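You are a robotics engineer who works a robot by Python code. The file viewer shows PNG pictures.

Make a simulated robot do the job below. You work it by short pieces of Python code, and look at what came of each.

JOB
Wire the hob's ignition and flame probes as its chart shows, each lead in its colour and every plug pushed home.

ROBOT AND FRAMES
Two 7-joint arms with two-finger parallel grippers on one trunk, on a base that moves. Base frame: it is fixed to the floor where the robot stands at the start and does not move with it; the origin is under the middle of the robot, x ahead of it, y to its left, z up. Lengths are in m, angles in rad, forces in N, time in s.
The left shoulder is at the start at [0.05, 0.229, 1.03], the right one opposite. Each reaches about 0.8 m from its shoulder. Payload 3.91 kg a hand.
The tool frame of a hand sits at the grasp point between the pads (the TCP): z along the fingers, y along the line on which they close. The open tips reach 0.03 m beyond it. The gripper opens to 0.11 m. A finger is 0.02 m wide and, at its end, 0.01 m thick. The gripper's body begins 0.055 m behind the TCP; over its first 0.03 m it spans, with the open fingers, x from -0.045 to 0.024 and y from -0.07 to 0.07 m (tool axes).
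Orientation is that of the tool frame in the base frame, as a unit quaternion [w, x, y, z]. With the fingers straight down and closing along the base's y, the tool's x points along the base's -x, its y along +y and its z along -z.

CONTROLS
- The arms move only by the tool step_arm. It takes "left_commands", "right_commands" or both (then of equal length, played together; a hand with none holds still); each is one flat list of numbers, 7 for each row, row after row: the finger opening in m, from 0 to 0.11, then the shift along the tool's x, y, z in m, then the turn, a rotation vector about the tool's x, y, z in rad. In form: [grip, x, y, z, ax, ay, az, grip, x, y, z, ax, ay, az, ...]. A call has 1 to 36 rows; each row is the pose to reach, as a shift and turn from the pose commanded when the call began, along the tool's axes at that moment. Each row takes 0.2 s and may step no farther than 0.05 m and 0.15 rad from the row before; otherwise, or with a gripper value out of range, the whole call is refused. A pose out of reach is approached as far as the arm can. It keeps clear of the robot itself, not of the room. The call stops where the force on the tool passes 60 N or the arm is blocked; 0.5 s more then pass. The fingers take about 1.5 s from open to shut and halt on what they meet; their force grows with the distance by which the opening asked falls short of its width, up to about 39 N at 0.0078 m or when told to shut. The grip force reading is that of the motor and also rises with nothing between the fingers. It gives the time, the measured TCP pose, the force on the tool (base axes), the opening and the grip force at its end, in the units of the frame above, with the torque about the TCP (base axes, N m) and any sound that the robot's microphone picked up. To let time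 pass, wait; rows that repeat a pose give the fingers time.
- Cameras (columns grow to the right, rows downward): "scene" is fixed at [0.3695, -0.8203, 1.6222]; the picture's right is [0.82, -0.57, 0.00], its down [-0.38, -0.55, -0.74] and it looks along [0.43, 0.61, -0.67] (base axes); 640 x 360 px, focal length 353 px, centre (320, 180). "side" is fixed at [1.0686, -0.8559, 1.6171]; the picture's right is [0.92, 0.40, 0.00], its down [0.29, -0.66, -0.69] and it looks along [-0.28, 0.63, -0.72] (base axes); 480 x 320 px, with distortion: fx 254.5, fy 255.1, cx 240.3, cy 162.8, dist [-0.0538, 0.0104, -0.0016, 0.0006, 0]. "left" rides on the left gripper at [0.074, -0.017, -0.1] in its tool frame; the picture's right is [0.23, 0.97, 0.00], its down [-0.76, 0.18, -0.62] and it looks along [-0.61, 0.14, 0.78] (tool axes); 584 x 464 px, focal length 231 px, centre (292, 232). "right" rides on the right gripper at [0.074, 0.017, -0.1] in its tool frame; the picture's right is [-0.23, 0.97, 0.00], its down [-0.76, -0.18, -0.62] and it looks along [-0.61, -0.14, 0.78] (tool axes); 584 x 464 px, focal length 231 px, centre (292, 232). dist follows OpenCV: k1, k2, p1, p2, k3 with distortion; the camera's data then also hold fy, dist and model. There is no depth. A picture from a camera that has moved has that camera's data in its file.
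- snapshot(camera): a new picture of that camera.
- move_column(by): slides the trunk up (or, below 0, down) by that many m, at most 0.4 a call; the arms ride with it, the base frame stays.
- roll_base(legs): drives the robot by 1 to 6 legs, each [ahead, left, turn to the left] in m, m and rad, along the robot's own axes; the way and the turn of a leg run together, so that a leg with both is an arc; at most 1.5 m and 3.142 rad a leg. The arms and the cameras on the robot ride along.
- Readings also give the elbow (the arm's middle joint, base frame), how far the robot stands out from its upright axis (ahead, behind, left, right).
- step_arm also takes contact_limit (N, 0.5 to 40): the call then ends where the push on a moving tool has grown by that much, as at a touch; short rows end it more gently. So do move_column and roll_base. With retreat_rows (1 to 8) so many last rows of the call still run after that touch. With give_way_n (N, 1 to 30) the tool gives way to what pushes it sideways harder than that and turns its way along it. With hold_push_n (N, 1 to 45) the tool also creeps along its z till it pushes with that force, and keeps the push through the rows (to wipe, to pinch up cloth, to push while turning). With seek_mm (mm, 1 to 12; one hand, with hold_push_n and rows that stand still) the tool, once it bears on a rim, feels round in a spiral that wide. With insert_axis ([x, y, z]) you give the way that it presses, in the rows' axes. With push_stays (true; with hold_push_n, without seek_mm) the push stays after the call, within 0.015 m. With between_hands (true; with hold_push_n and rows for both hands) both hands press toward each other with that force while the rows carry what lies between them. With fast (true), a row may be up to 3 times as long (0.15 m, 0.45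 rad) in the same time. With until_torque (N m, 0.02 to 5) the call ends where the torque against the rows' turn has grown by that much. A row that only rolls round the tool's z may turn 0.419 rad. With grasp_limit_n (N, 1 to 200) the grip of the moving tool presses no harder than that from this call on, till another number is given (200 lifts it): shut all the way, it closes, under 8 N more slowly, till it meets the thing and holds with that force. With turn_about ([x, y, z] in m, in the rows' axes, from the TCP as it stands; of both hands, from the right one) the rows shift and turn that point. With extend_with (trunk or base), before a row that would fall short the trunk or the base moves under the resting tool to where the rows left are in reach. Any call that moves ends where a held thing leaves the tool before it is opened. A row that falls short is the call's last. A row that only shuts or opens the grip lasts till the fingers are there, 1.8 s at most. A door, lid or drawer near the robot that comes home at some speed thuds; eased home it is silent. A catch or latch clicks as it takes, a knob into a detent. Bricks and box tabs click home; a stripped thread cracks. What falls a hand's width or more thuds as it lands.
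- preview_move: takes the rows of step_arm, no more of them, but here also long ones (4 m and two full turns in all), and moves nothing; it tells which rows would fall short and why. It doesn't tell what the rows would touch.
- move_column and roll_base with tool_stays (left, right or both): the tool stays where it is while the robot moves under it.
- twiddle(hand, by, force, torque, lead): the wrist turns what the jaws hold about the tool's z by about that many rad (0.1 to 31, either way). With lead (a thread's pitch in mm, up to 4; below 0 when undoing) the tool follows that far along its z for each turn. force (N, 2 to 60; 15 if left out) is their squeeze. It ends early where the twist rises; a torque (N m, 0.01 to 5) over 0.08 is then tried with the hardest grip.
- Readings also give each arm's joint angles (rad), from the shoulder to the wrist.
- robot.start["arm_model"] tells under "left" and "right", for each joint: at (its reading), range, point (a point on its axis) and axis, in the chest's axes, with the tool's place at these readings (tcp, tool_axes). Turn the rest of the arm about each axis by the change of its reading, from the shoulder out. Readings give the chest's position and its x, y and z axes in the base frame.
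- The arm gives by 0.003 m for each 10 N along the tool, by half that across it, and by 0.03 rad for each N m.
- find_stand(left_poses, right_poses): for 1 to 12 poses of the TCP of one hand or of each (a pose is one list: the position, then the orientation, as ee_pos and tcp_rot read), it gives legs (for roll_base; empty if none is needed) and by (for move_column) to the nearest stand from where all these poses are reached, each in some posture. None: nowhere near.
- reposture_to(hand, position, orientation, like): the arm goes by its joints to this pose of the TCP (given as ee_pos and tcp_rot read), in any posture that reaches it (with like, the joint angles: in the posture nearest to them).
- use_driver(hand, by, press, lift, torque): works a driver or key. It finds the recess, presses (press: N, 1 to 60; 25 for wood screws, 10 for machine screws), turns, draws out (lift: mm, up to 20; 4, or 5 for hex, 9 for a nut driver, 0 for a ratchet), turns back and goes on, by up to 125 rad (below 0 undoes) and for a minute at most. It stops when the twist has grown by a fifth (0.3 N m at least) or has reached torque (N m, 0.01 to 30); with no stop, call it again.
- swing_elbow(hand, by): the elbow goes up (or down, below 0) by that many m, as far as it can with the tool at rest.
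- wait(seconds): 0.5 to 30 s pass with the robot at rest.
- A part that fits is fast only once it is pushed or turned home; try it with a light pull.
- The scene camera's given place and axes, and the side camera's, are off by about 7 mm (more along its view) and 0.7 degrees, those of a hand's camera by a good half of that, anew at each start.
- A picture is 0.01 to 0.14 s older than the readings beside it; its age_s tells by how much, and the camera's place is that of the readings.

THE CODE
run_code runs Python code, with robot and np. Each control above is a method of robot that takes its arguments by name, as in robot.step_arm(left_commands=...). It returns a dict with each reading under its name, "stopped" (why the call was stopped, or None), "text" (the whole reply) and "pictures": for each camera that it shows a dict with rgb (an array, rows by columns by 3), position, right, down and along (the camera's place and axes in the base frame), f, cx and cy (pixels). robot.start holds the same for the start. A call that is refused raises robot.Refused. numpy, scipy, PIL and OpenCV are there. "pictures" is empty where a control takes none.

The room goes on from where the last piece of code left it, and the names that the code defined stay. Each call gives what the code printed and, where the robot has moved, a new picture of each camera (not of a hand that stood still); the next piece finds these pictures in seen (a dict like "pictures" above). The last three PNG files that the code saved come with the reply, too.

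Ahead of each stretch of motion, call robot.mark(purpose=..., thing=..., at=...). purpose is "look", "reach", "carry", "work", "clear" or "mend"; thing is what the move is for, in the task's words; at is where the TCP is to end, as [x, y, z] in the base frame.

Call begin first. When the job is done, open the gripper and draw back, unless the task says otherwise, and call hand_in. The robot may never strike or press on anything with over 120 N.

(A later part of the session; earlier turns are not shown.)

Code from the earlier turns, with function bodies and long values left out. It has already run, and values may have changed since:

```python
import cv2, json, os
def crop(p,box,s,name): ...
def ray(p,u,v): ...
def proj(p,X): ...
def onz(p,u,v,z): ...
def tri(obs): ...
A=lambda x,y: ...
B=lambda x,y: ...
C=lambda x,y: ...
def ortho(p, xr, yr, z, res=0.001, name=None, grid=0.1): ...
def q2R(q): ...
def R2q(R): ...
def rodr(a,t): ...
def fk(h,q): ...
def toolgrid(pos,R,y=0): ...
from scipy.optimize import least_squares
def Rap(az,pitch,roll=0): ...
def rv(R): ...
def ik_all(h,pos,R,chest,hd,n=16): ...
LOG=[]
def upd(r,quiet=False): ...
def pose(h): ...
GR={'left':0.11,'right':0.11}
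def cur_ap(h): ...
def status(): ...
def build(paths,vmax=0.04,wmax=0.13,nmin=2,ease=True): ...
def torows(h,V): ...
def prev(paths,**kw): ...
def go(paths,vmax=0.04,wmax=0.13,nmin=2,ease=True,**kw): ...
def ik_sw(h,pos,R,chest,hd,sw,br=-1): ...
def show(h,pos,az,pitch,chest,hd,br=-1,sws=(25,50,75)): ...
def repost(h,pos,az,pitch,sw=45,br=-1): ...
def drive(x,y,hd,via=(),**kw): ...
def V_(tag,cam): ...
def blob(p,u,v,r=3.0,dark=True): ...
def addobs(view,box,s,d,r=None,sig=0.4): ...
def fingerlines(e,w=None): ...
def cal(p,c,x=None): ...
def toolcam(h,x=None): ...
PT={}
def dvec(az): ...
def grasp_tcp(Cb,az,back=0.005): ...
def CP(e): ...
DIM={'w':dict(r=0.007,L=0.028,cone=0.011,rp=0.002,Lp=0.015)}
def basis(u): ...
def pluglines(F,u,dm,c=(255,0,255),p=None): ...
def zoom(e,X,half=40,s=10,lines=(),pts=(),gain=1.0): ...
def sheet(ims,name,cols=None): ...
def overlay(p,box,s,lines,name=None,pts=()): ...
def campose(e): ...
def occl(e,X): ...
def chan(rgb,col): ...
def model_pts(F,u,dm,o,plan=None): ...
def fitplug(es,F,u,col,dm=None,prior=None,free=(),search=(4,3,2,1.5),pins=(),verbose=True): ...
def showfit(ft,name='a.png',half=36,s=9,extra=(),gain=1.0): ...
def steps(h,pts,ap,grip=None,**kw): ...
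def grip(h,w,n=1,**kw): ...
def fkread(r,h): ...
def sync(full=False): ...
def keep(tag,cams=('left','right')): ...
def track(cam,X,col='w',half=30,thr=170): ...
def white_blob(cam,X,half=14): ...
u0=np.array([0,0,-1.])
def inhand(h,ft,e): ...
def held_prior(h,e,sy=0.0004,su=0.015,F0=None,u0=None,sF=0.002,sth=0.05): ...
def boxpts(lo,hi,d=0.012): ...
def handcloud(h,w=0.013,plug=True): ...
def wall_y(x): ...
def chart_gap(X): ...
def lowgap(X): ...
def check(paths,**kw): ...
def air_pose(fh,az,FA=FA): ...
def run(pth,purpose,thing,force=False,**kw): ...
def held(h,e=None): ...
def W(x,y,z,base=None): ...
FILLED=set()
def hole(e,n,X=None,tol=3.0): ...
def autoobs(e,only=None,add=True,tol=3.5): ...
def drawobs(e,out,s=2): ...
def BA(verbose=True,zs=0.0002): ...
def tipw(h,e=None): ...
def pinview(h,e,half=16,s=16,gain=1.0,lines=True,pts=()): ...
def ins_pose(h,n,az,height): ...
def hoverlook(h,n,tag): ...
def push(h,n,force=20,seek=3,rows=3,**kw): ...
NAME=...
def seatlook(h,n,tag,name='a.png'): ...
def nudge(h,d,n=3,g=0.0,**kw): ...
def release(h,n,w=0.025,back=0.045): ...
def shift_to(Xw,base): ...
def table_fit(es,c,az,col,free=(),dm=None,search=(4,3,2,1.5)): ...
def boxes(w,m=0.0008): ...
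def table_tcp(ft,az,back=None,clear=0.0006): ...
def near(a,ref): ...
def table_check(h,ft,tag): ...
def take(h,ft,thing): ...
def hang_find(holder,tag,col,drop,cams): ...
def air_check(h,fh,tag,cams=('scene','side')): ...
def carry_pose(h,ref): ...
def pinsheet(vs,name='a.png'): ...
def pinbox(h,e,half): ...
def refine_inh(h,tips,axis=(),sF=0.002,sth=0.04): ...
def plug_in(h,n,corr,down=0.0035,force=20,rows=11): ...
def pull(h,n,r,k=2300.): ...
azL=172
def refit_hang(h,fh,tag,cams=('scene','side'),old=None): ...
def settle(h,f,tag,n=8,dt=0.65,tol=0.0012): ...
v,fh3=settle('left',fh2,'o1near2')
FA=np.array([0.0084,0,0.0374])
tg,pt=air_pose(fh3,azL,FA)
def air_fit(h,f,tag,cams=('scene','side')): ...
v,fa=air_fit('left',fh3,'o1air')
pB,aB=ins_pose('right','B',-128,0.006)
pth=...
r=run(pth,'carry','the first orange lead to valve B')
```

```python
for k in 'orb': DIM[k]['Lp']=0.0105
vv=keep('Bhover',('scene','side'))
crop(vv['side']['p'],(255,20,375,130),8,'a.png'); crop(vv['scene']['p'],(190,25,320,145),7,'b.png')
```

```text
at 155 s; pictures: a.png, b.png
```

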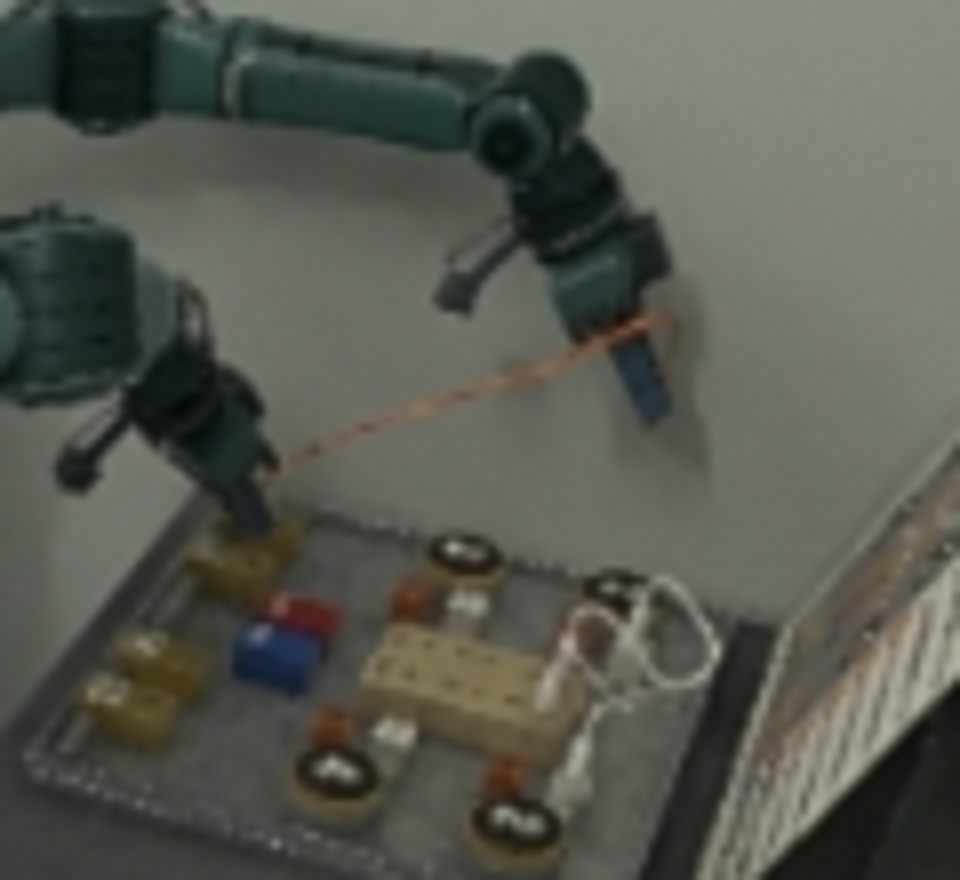

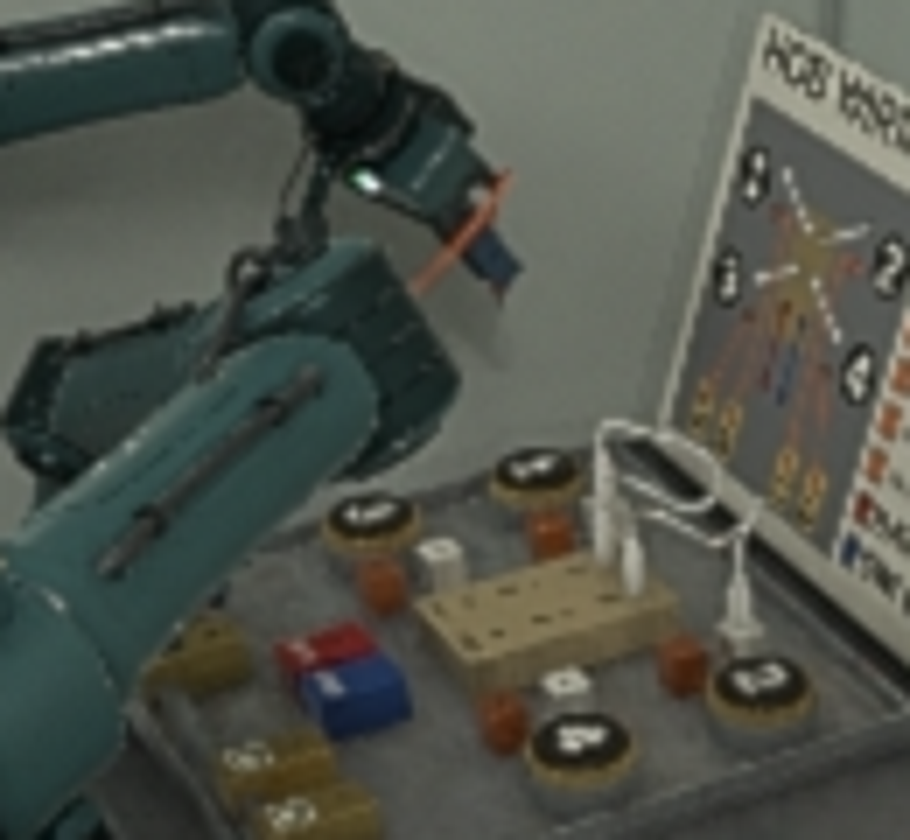

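```python
r=run({'left':[([0.985,0.555,0.935],(190,125),0)]},'carry','the first orange lead',vmax=0.025)
v=keep('Bhover2',('left','right','side')); crop(v['side']['p'],(255,20,375,130),8,'a.png')
o=autoobs(v['right'],only=['B'],add=False); d=(tipw('right')-PT['B']-o['B'][2])*1000; print(d)
ok=plug_in('right','B',-d[:2]*0.8,down=0.005); v=seatlook('right','B','Bin','b.png')
```

```text
min hand-hand 0.066 (row 4) wall 0.059 chart 0.188 low 0.005 | plug span max 0.280 end 0.248
5 rows: every row is in reach
left [0.9862 0.5551 0.9338] ap [190.3 125.1   0.1] w 0.0109 gf 38.7 F [0.0, 0.2, 0.2] q [ 1.45  0.51 -1.49  1.06  1.16 -1.    0.56] elb [0.584 0.601 1.099]
right [0.76   0.4799 0.8782] ap [-128.3  125.3   -0.3] w 0.0106 gf 39.1 F [-0.1, -0.7, -0.4] q [ 1.69 -0.24 -2.02  1.37  1.14 -0.82  1.27] elb [0.733 0.124 1.159]
t 156.4 base [0.366, 0.1687, 0.27] chest [0.3604, 0.1653, 1.1309] out [0.73, 0.295, 0.425, 0.295]
right Bhover2 {'B': ([-0.7, 0.5], 59)}
[0.122  0.4608 8.2727]
time: 158.8
right_ee_pos: [0.7587, 0.4793, 0.8606]
right_contact_force: [-1.7, -4.3, 18.0]
right_mean force: [-1.18, -3.13, 11.31]
right_ft_torque: [0.11, -0.25, -0.05]
right_gripper_width: 0.0105
right_grip_force: 39.1
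right joints allow a turn about the tool's z of: [2.618, -4.363]
heard: snap
stops so far: 1
face minus socket (mm) [-0.28  0.32  0.96]
nudge [0, 0, 0.008826086956521739] F [-2.4, -2.7, 4.7] mean [-1.35, -2.81, 4.17] pos [0.7592, 0.4798, 0.861] []
nudge [0, 0, 0.004382137534255357] F [-0.6, -0.2, -7.6] mean [0.18, 0.71, -6.61] pos [0.7593, 0.4794, 0.8598] []
pull -7.1 rise -0.0008 k 2633 HOLDS
at 160 s; pictures: scene, right, left, side, a.png, b.png
```

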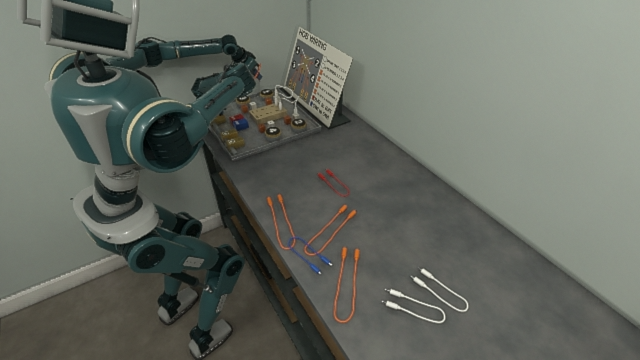

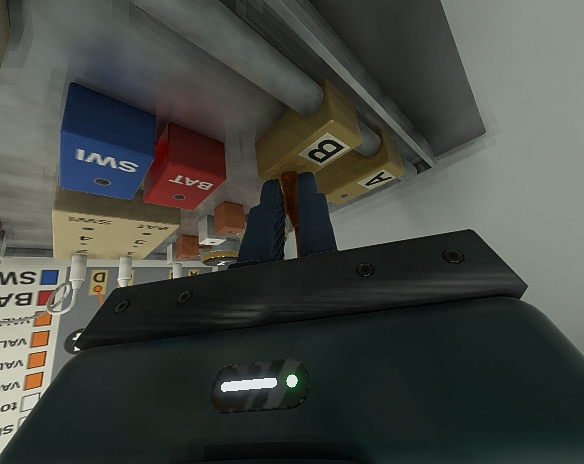

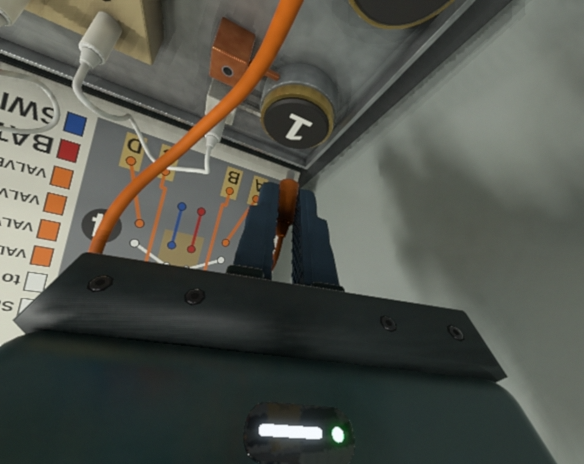

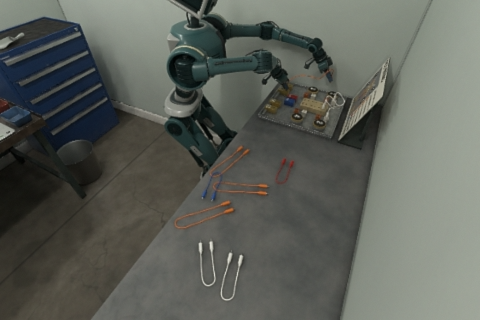

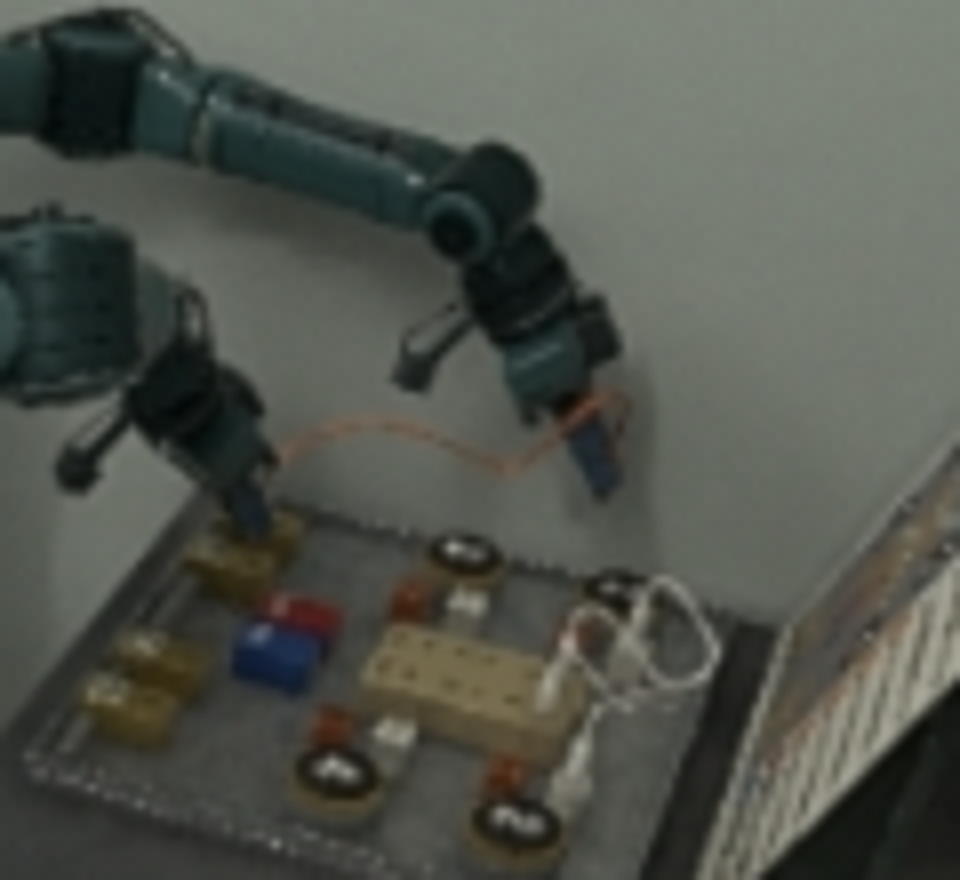

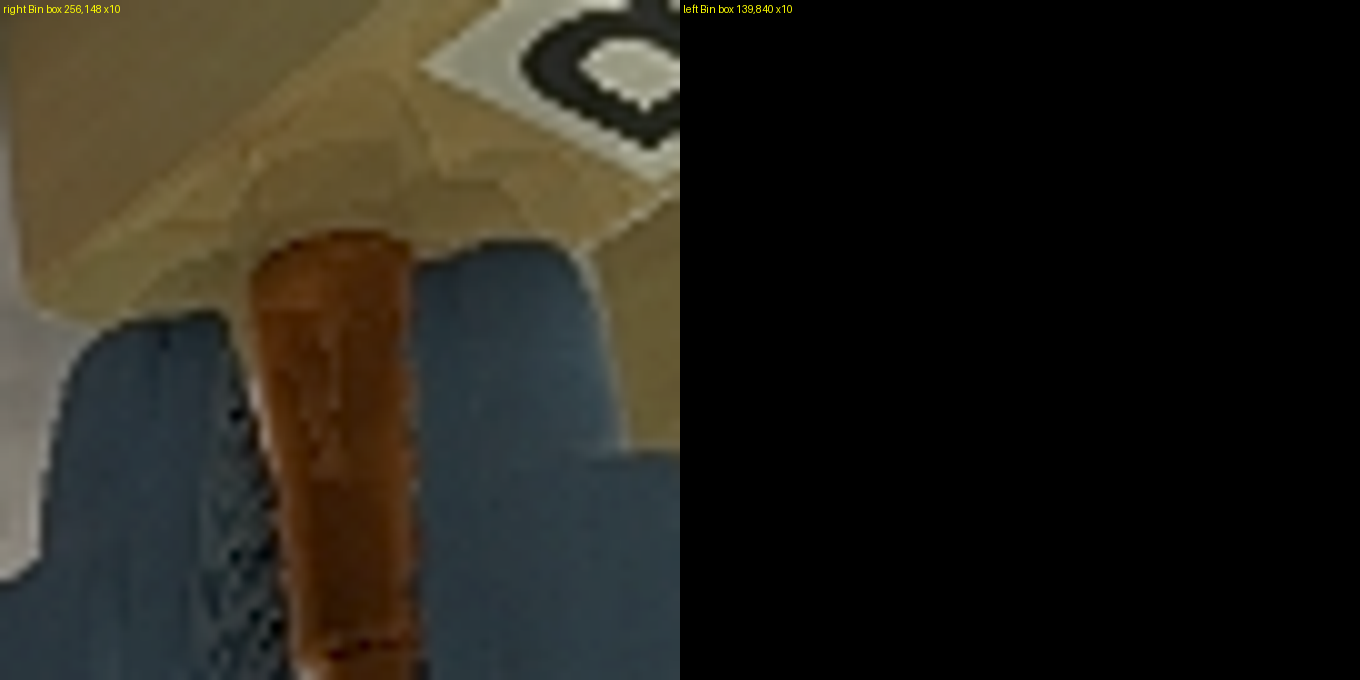

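```python
FILLED.add('B')
def pull(h,n,r,k=2300.):
    F=np.array(r[h+'_contact_force']); z0=r[h+'_ee_pos'][2]; Fz=F[2]
    robot.mark(purpose='work',thing='light pull on the plug in socket '+NAME[n],at=list(map(float,pose(h)[0])))
    for it in range(4):
        up=float((Fz+3.0)/k); r=nudge(h,[0,0,up],2 if Fz>9 else 3)
        Fz=r[h+'_contact_force'][2]; rise=r[h+'_ee_pos'][2]-z0
        if Fz<-1.5 or rise>0.002: break
    ok=Fz<-1.2 and rise<0.002; print('pull %.1f'%Fz,'rise',round(rise,4),'HOLDS' if ok else 'CHECK'); return ok
def release(h,n,w=0.025,back=0.045):
    p,R=pose(h); robot.mark(purpose='clear',thing='plug in socket '+NAME[n],at=list(map(float,p-back*R[:,2])))
    dn=R.T@np.array([0,0,min(0,LOG[-1][h+'_contact_force'][2])/2400])
    r=upd(robot.step_arm(**{h+'_commands':[w,*map(float,dn),0,0,0]*3})); GR[h]=w
    print('opened',r[h+'_gripper_width'],r[h+'_contact_force']); sync(); return p-back*R[:,2]
b=release('right','B'); aR=cur_ap('right'); pL,aL=ins_pose('left','T1',186,0.007); print(pL)
r=run({'left':[(None,None,0),([0.99,0.55,0.905],(188,125),0),(pL+[0,0.015,0.012],aL,0),(pL,aL,0)],
       'right':[(b,aR,0.025),([0.77,0.36,0.97],(-122,122),0.028),([0.87,0.32,0.97],(-118,122),0.028),([0.93,0.31,0.96],(-116,123),0.028)]},'carry',"the first orange lead to burner 1's flame probe",vmax=0.028)
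if r: v=hoverlook('left','T1','T1hover')
```

```text
opened 0.0246 [0.1, -1.3, 0.1]
[0.9948 0.5022 0.8765]
min hand-hand 0.077 (row 0) wall 0.063 chart 0.153 low 0.002 | plug span max 0.294 end 0.209
15 rows: every row is in reach
left [0.9934 0.5016 0.8771] ap [186.1 125.1   0.1] w 0.0109 gf 39.2 F [-0.9, 0.0, -0.3] q [ 1.35  0.41 -1.5   1.02  1.09 -0.92  0.58] elb [0.599 0.574 1.07 ]
right [0.9307 0.3108 0.9596] ap [-116.   122.8   -0.1] w 0.0286 gf 0.1 F [-0.1, -0.1, -0.2] q [ 1.75  0.36 -1.88  1.41  1.66 -0.8   0.2 ] elb [ 0.778 -0.056  1.18 ]
t 164.6 base [0.366, 0.1687, 0.27] chest [0.3623, 0.1648, 1.1337] out [0.725, 0.295, 0.397, 0.391]
left T1hover {'E3': ([0.1, -0.1], 98), 'T1': ([0.3, 0.1], 59), 'S3': ([0.2, -0.3], 73)}
   left tip minus hole (mm) [-1.06 -0.4   8.06]
right T1hover {'E3': ([-1.0, 0.8], 101), 'E4': ([-0.8, 0.6], 117), 'T2': ([-0.8, 0.7], 97), 'T3': ([-1.2, 0.9], 65), 'T4': ([-0.8, 0.5], 81), 'S3': ([-0.9, 0.8], 100), 'S4': ([-0.8, 0.7], 110), 'SB': ([-1.0, 0.7], 111), 'SS': ([-0.9, 0.8], 122), 'BAT': ([-1.0, 0.7], 100), 'SWI': ([-1.0, 0.7], 80), 'A': ([-1.4, 1.0], 65)}
  model: tip minus hole [-0.76 -0.3   8.06] axis [ 0.0007 -0.0013 -1.    ]
at 165 s; pictures: scene, right, left, side, a.png
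```

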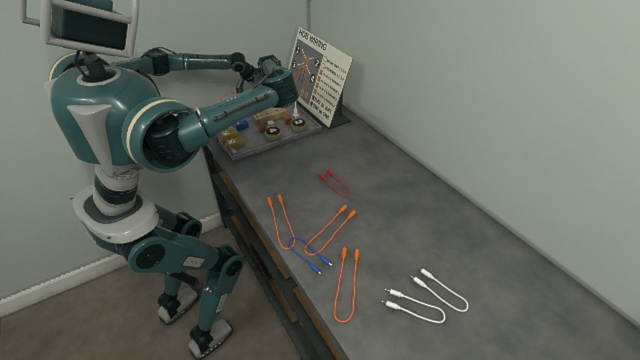

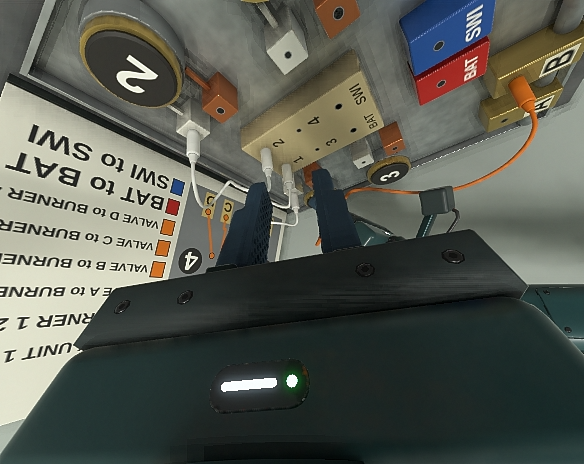

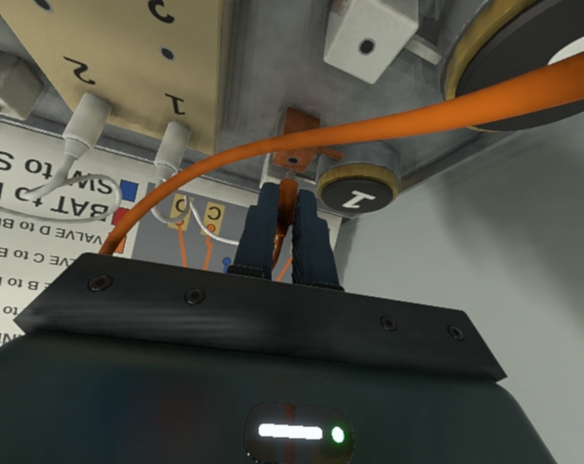

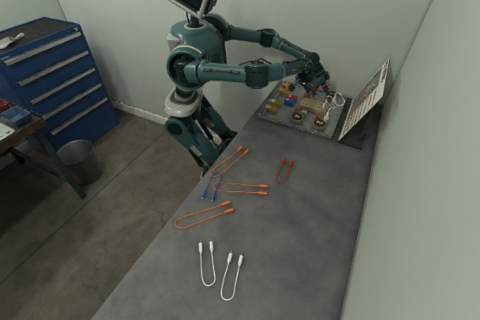

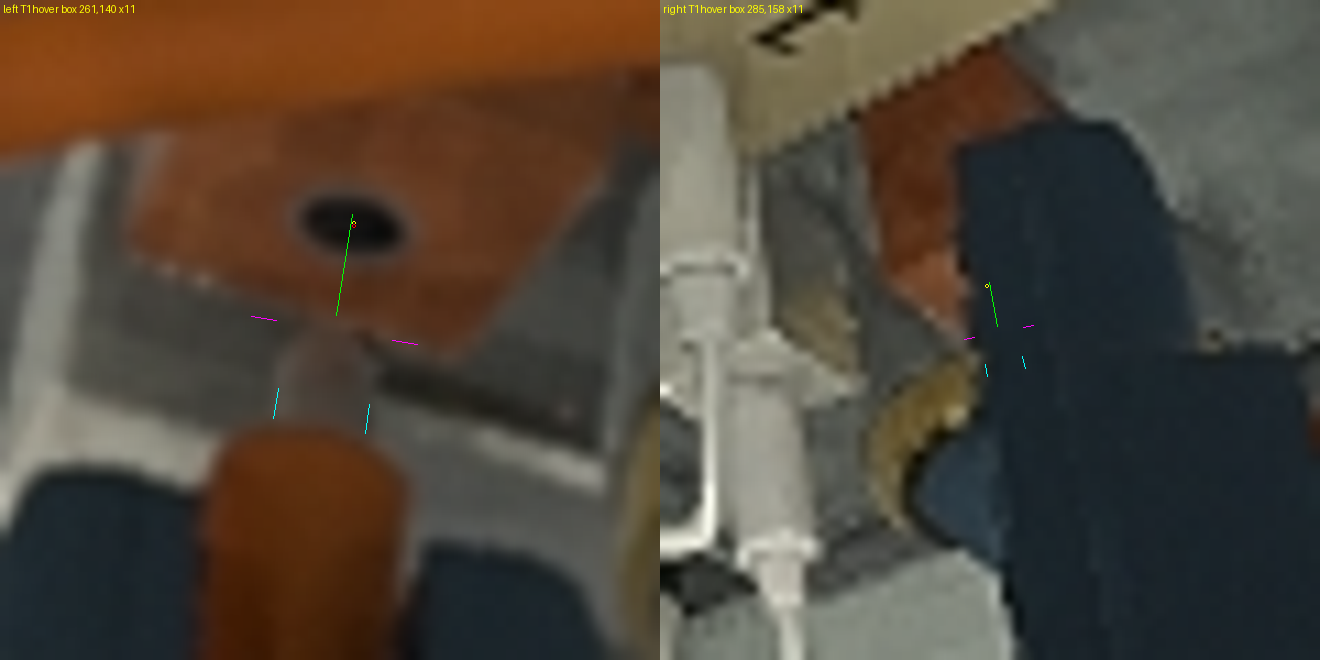

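```python
ok=plug_in('left','T1',[0.85,0.35],down=0.005); v=seatlook('left','T1','T1in','b.png')
```

```text
time: 167.7
left_ee_pos: [0.9955, 0.5022, 0.859]
left_contact_force: [-7.3, 0.5, 20.2]
left_mean force: [-4.85, -0.43, 12.3]
left_ft_torque: [0.02, 0.11, 0.01]
left_gripper_width: 0.0109
left_grip_force: 39.3
left joints allow a turn about the tool's z of: [3.665, -2.618]
heard: snap
stops so far: 1
face minus socket (mm) [ 0.83 -0.52  0.37]
nudge [0, 0, 0.01008695652173913] F [-1.5, 0.6, 6.5] mean None pos [0.9958, 0.5022, 0.8591] []
nudge [0, 0, 0.004130434782608695] F [-1.1, -2.5, -2.1] mean [-0.82, -1.94, -1.29] pos [0.9941, 0.503, 0.8594] []
pull -2.1 rise 0.0004 HOLDS
at 169 s; pictures: scene, left, side, b.png
```

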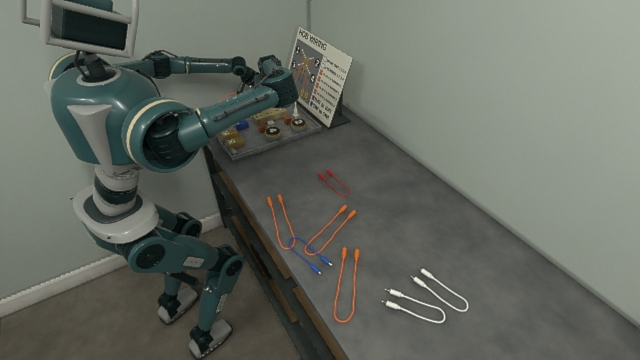

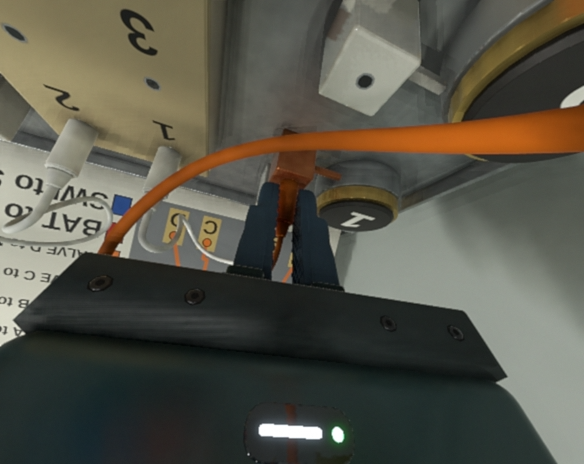

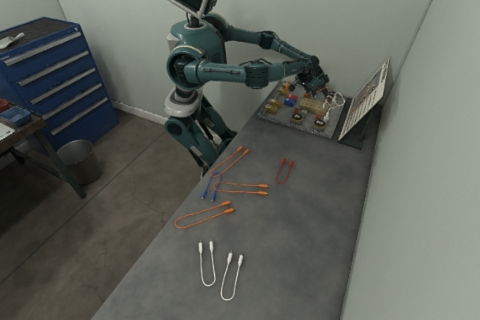

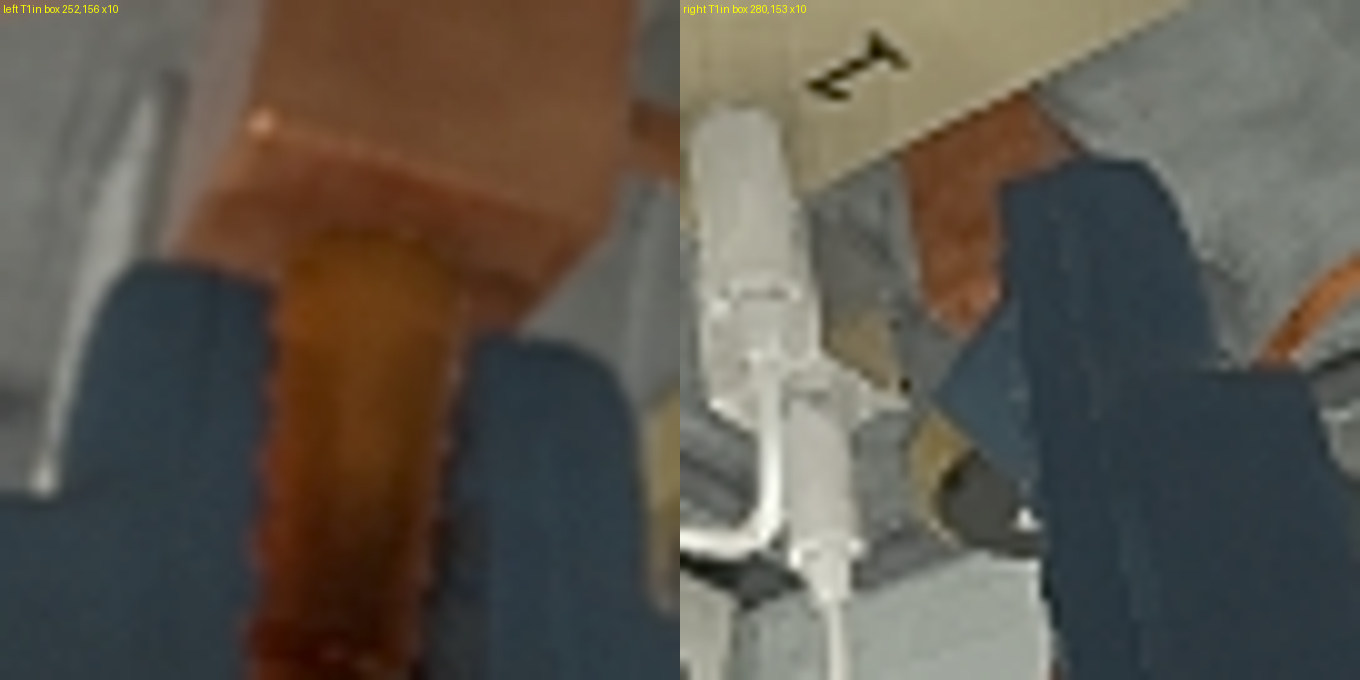

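```python
FILLED.add('T1'); BA(False)
b=release('left','T1'); aL=cur_ap('left')
base=(0.325,-0.55,15); c=PT['w3b'].copy(); c[2]=0.7865
pre=grasp_tcp(c,101)+[0,0,0.17]-0.04*dvec(101); now=shift_to(pre,base); print(pre,now)
r=run({'left':[(b,(aL[0],122),0.025),([0.945,0.495,0.955],(186,110),0.027),([0.96,0.46,1.02],(187,110),0.03),([0.965,0.45,1.04],(187,112),0.03)],
       'right':[([0.93,0.295,0.975],(-124,120),0.028),([0.93,0.26,1.0],(-140,110),0.028),([0.93,0.22,1.0],(-165,95),0.028),(now,(-259,35),0.027)]},'clear',"the first orange lead")
v=keep('O1done',('left','right','scene','side'))
crop(v['scene']['p'],(180,45,340,165),6,'a.png'); crop(v['side']['p'],(250,60,380,150),7,'b.png')
```

```text
opened 0.0245 [0.4, -0.2, -0.6]
[ 0.9041 -0.6054  0.9759] [0.9455 0.118  0.9759]
min hand-hand 0.096 (row 0) wall 0.114 chart 0.159 low 0.013 | plug span max 0.348 end 0.348
25 rows: every row is in reach
left [0.9652 0.4489 1.0384] ap [187.  112.2  -0.1] w 0.0298 gf 0.1 F [0.2, 0.5, 0.2] q [ 1.64  0.3  -1.4   1.02  1.32 -1.44  0.57] elb [0.622 0.55  1.157]
right [0.9437 0.1181 0.9772] ap [-259.5   35.1   -0.2] w 0.0275 gf 0.0 F [0.5, 0.6, 0.4] q [ 1.55  0.9  -1.69  1.33  2.53 -1.08  1.76] elb [ 0.732 -0.208  1.126]
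t 175.5 base [0.366, 0.1687, 0.27] chest [0.3623, 0.1658, 1.1317] out [0.68, 0.295, 0.372, 0.521]
at 175 s; pictures: scene, right, left, side, a.png, b.png
```

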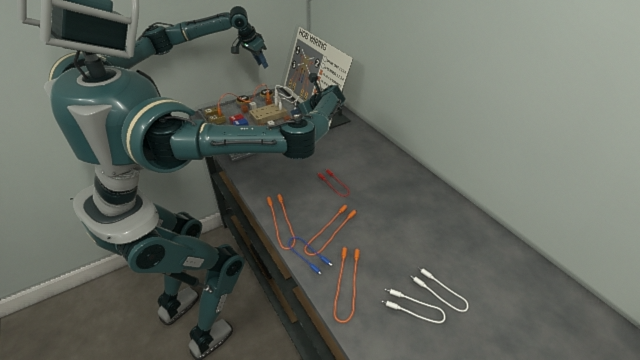

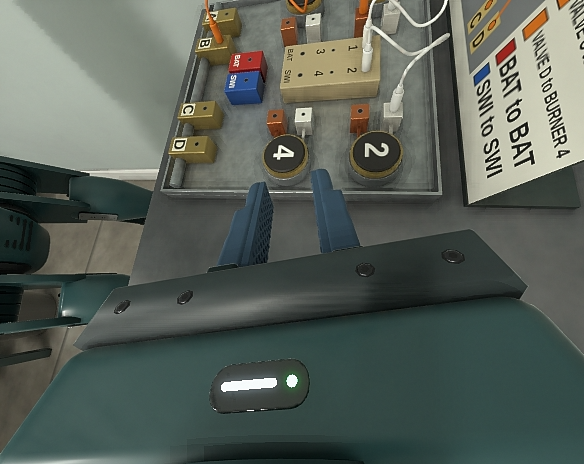

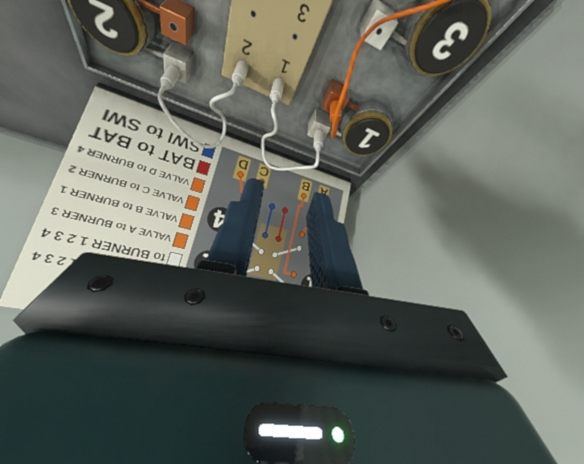

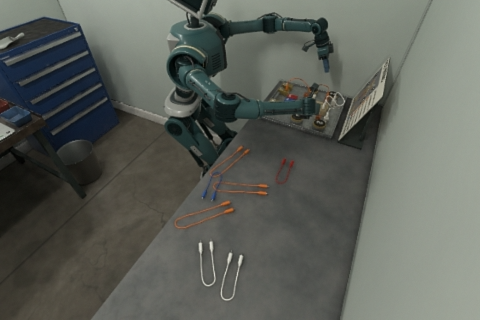

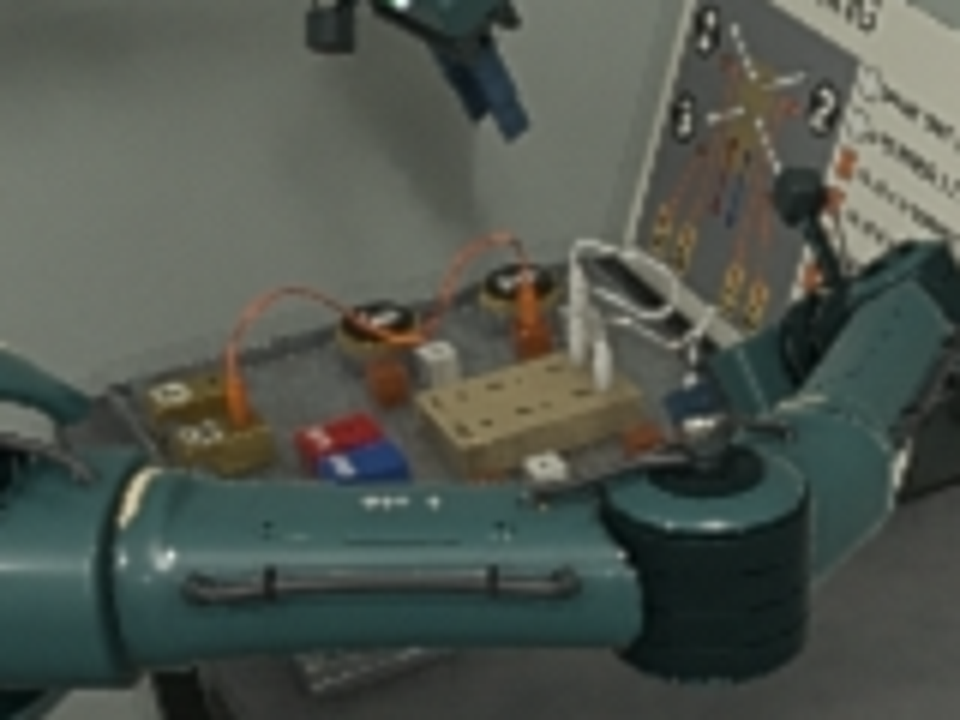

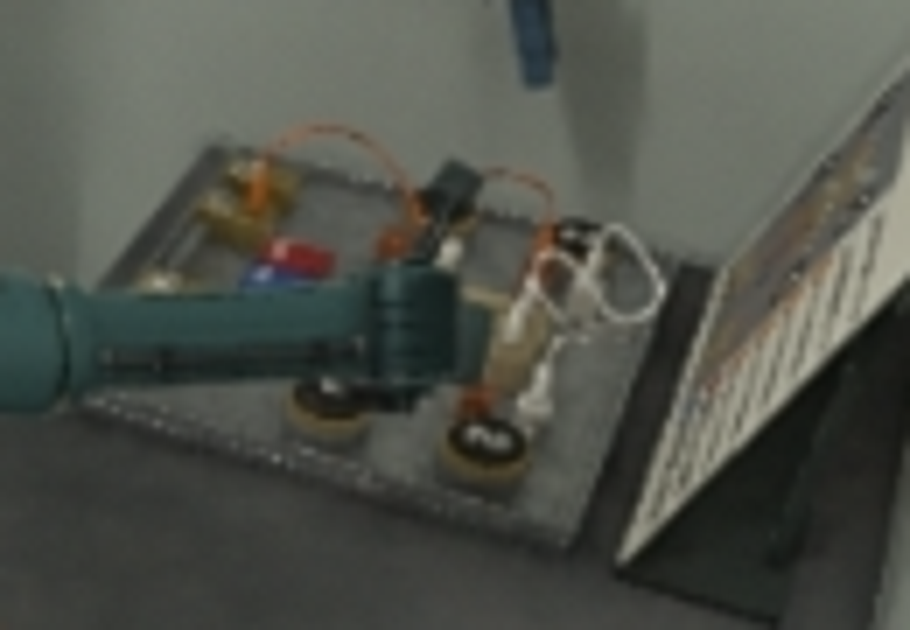

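```python
robot.mark(purpose='reach',thing='the third white lead',at=list(map(float,pre)))
r=drive(*base); status()
v=keep('w3pre',('left','right','scene','side'))
ft=table_fit([v['right']],PT['w3b'],101,'w'); showfit(ft,'b.png',30,10)
az=near(ft['az'],-259); tgt=table_tcp(ft,az,clear=0.0012); print(tgt)
if ft['data'][0][0].sum()>30 and not r.get('stopped'):
    pth={'right':[(tgt+[0,0,0.03],(az,35),0.027),(tgt,(az,35),0.027)],'left':[([0.79,-0.47,1.01],(170,122),0.034),([0.745,-0.545,0.99],(168,123),0.034)]}
    r=run(pth,'reach','the third white lead',vmax=0.035)
    if r: v,f2=table_check('right',ft,'w3down')
```

```text
drove [[-0.228, -0.683, -0.008]] -> [0.3188, -0.547, 0.255] in 6.5 s
left [ 0.9227 -0.2702  1.0396] ap [186.8 112.2  -0.1] w 0.0298 gf 0.0 F [-0.7, 0.0, 1.2] q [ 1.64  0.31 -1.4   1.02  1.32 -1.44  0.57] elb [ 0.58  -0.164  1.156]
right [ 0.9013 -0.6003  0.9777] ap [-259.8   35.    -0.3] w 0.0275 gf 0.1 F [-0.2, -0.2, 0.3] q [ 1.55  0.9  -1.69  1.33  2.53 -1.08  1.76] elb [ 0.685 -0.931  1.126]
t 182.0 base [0.3188, -0.547, 0.255] chest [0.3176, -0.5498, 1.1325] out [0.679, 0.295, 0.372, 0.52]
fit F [ 0.8898 -0.5341  0.7865] u [-0.1921  0.9814  0.0005] n [42] rms 0.28 sd mm [0.25 0.24 0.41] deg [0.6 0.6] {}
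az 101.07545702302389
[ 0.8965 -0.5682  0.8069]
min hand-hand 0.116 (row 8) wall 0.898 chart 9.000 low 0.000 | plug span max 0.336 end 0.244
12 rows: every row is in reach
left [ 0.7446 -0.545   0.9888] ap [168.1 123.2  -0.2] w 0.0336 gf 0.1 F [-0.1, -0.5, -0.3] q [ 1.55  0.1  -1.5   1.87  1.01 -1.49  1.3 ] elb [ 0.604 -0.227  1.124]
right [ 0.8953 -0.5678  0.8074] ap [-259.    35.    -0.1] w 0.0275 gf 0.1 F [-0.1, -1.1, -0.4] q [ 1.15  0.69 -1.55  1.06  2.47 -0.99  1.5 ] elb [ 0.695 -0.873  1.029]
t 184.7 base [0.3188, -0.5472, 0.255] chest [0.3178, -0.5507, 1.1303] out [0.608, 0.295, 0.295, 0.469]
fit F [ 0.8898 -0.5338  0.7865] u [-0.1844  0.9828 -0.0006] n [42] rms 0.18 sd mm [0.12 0.24 0.37] deg [0.3 0.6] {}
az 100.62786194338138
right in hand F [ 3.2145  0.7496 40.4275] u [0.5723 0.0066 0.82  ] theta 34.9 tip [11.7988  0.8479 52.7279]
s 35.0 t -20.6 corner z 0.7816694141504129
at 185 s; pictures: scene, right, left, side, b.png, a.png
```

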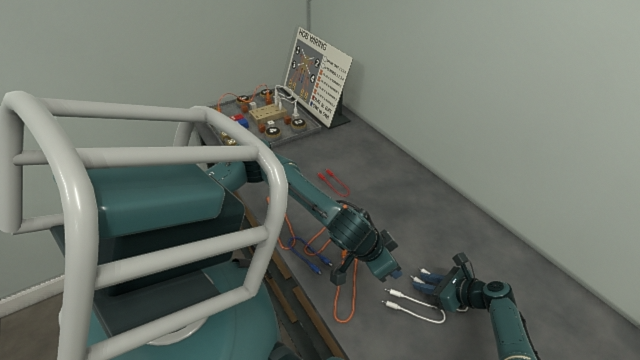

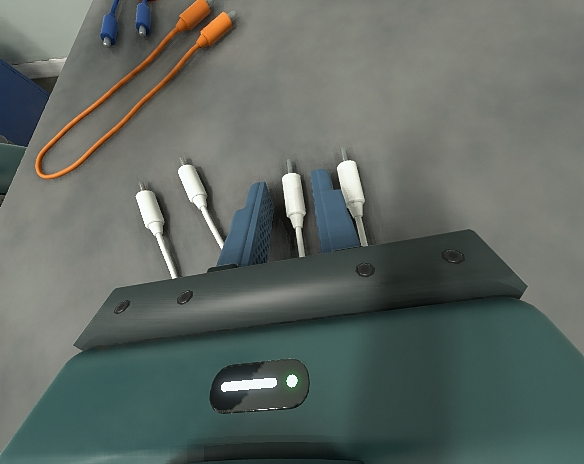

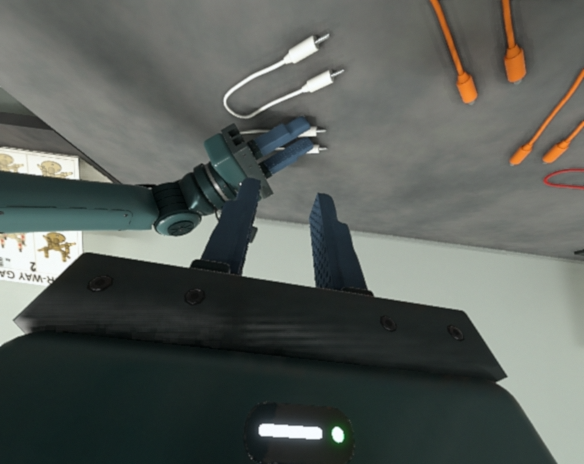

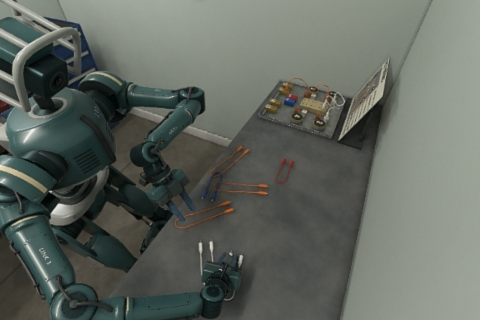

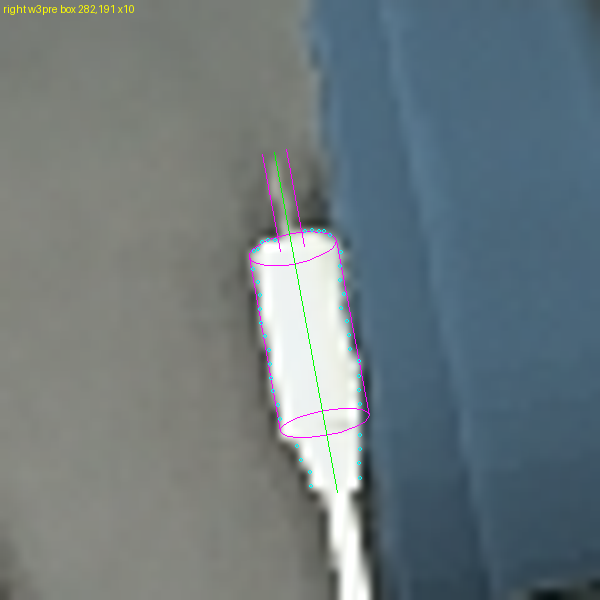

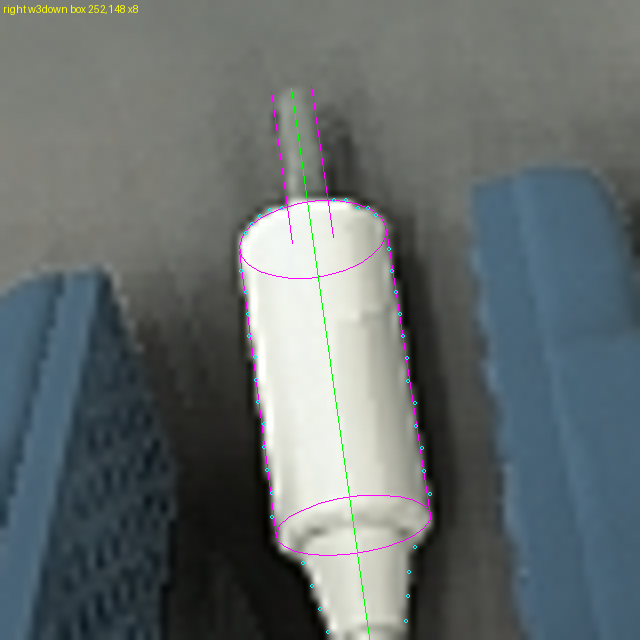

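```python
take('right',f2,'the third white lead'); p0=pose('right')[0]
r=run({'right':[(p0+[0,-0.003,0.05],(az,35),0),([0.888,-0.55,1.02],(-258,40),0),([0.875,-0.535,1.18],(-258,45),0)]},'carry','the third white lead',vmax=0.028)
if r:
    upd(robot.wait(seconds=3.5)); v,fh=hang_find('right','w3hang','w',0.247,('left','scene','side'))
```

```text
grip 0.0105 38.6 [-1.0, 0.4, -0.1] INH (array([0.0032, 0.    , 0.0404]), array([0.5723, 0.    , 0.82  ]))
min hand-hand 0.085 (row 4) wall 1.153 chart 9.000 low 0.009 | plug span max 0.235 end 0.205
16 rows: every row is in reach
left [ 0.7448 -0.5448  0.9889] ap [168.  123.2  -0.1] w 0.0336 gf 0.0 F [-0.1, 0.2, 0.2] q [ 1.55  0.1  -1.5   1.87  1.01 -1.49  1.3 ] elb [ 0.604 -0.223  1.125]
right [ 0.8758 -0.5351  1.1798] ap [-257.8   44.9    0.3] w 0.0105 gf 39.1 F [0.0, -0.3, 0.0] q [ 1.88  0.67 -1.5   1.23  2.34 -1.4   2.27] elb [ 0.706 -0.866  1.212]
t 189.1 base [0.3188, -0.5472, 0.255] chest [0.3179, -0.5506, 1.1307] out [0.599, 0.295, 0.295, 0.468]
coarse [ 0.874  -0.5837  0.966 ] rel [-0.012  0.     0.034] 105.01972961425781
fit F [ 0.8668 -0.5852  0.9566] u [ 0.0583  0.1024 -0.993 ] n [8, 42, 11] rms 0.38 sd mm [0.43 0.26 0.45] deg [0.6 1.5] {}
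at 193 s; pictures: scene, right, side, a.png
```

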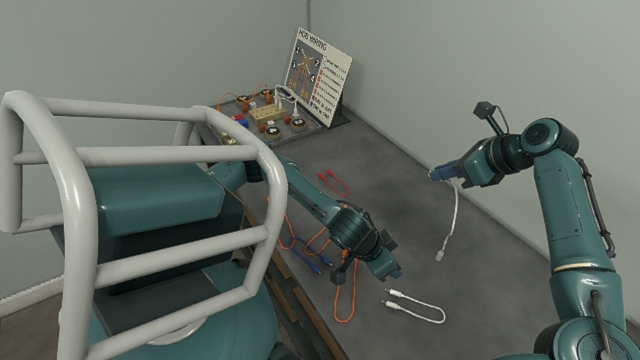

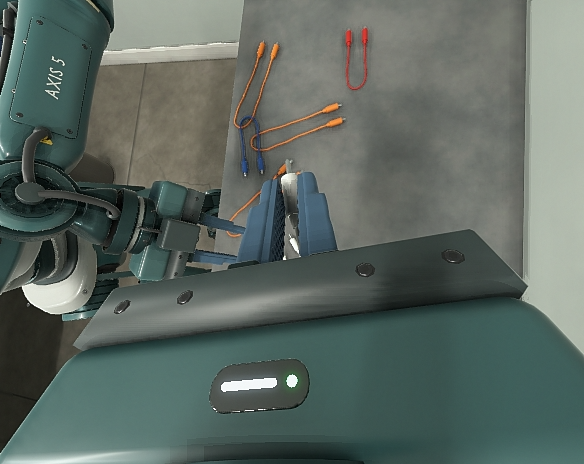

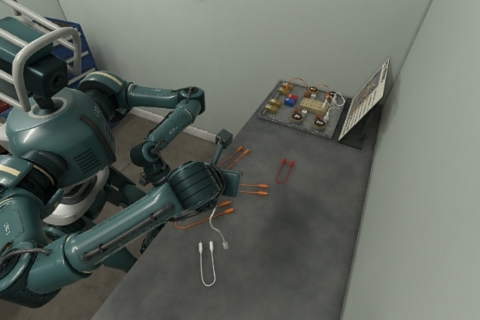

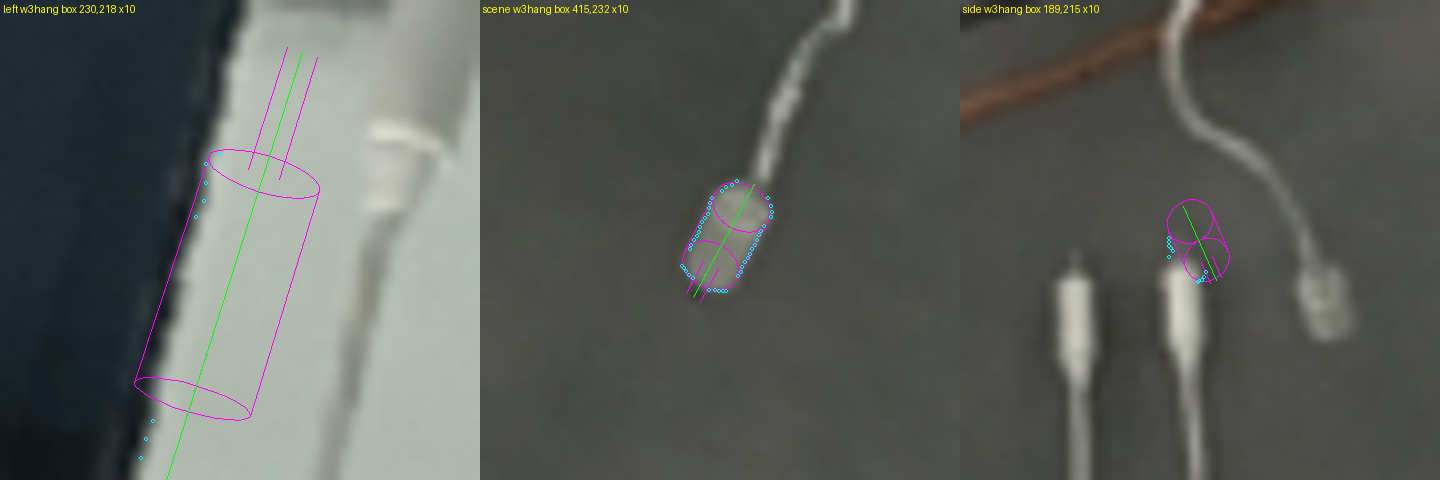

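```python
import re
def fitplug(es,F,u,col,dm=None,prior=None,free=(),search=(4,3,2,1.5),pins=(),verbose=True,both=()):
    dm=dict(DIM[col] if dm is None else dm); u=u/np.linalg.norm(u); CH=[chan(e['p']['rgb'],col) for e in es]; PS=[CP(e) for e in es]
    for sr in search:
        a,b=basis(u); data=[]
        for e,ch,p in zip(es,CH,PS):
            X,Y=model_pts(F,u,dm,p['position']); x=proj(p,X); nn=proj(p,Y)-x; nn/=np.linalg.norm(nn,axis=1)[:,None]
            ok=~occl(e,X)&~occl(e,X+(Y-X)*0.7)&((X-p['position'])@p['along']>0.02)&(x[:,0]>3)&(x[:,1]>3)&(x[:,0]<ch.shape[1]-3)&(x[:,1]<ch.shape[0]-3)
            ts=np.arange(-sr-0.5,sr+0.51,0.125); G=x[:,None,:]+ts[None,:,None]*nn[:,None,:]-0.5
            pr=cv2.remap(ch,G[...,0].astype(np.float32),G[...,1].astype(np.float32),cv2.INTER_CUBIC)
            g=pr[:,:-8]-pr[:,8:]
            if e['cam'] in both: g=np.abs(g)
            tm=ts[4:-4]; k=g.argmax(1); gm=g.max(1)
            ww=np.clip(g-0.6*gm[:,None],0,None)*(np.abs(tm[None,:]-tm[k][:,None])<1.2); te=(ww*tm).sum(1)/np.maximum(ww.sum(1),1e-6)
            ok&=(gm>7)&(k>0)&(k<len(tm)-1)
            data.append((ok,x+te[:,None]*nn,nn))
        def un(z):
            uu=u+z[3]*a/0.02+z[4]*b/0.02; d2=dict(dm)
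            for i,k in enumerate(free): d2[k]=dm[k]+z[5+i]
            return F+z[:3],uu/np.linalg.norm(uu),d2
        def f(z):
            F2,u2,d2=un(z); r=[z/0.01]
            for p,(ok,xe,nn) in zip(PS,data):
                X,_=model_pts(F2,u2,d2,p['position']); r.append((((proj(p,X)-xe)*nn).sum(1)/0.35)[ok])
            for e,pu,pv in pins: r.append((proj(CP(e),F2+d2['Lp']*u2)-(pu,pv))/0.25)
            if prior: r.append(np.ravel(prior(F2,u2)))
            return np.concatenate(r)
        s=least_squares(f,np.zeros(5+len(free)),loss='cauchy',f_scale=1.5,x_scale=1e-3); F,u,dm=un(s.x)
    sd_=np.sqrt(np.diag(np.linalg.pinv(s.jac.T@s.jac)))
    if verbose: print('fit F',F,'u',u,'n',[int(d[0].sum()) for d in data],'rms %.2f'%(np.sqrt(np.mean(s.fun**2))*0.35),'sd mm',np.round(sd_[:3]*1000,2),'deg',np.round(np.degrees(sd_[3:5]/0.02),1),{k:round(dm[k],5) for k in free})
    return dict(F=F,u=u,dm=dm,es=es,data=data,col=col)
X,er=tri([(CP(v['scene']),439.6,255.5),(CP(v['side']),225.6,245.3)]); print(X,er)
v=keep('w3hang',('left','right','scene','side'))
fh=fitplug([v[c] for c in('scene','side')],X+0.013*u0,u0,'w',search=(2,2,1.5,1.5),prior=lambda F,u:u[:2]/0.15)
fh=fitplug([v[c] for c in('left','scene','side')],fh['F'],fh['u'],'w',search=(3,2,1.5,1.5),prior=lambda F,u:u[:2]/0.15,both=('left',)); showfit(fh,'a.png',28,9)
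```

```text
[ 0.8962 -0.572   0.9303] [0.0002, 0.0002]
fit F [ 0.8959 -0.5714  0.9164] u [-0.0159  0.064  -0.9978] n [42, 42] rms 0.32 sd mm [0.32 0.3  0.51] deg [0.9 1.3] {}
fit F [ 0.8959 -0.5718  0.9167] u [ 0.0116  0.101  -0.9948] n [29, 42, 42] rms 0.46 sd mm [0.33 0.22 0.23] deg [0.8 1.5] {}
at 193 s; pictures: a.png
```

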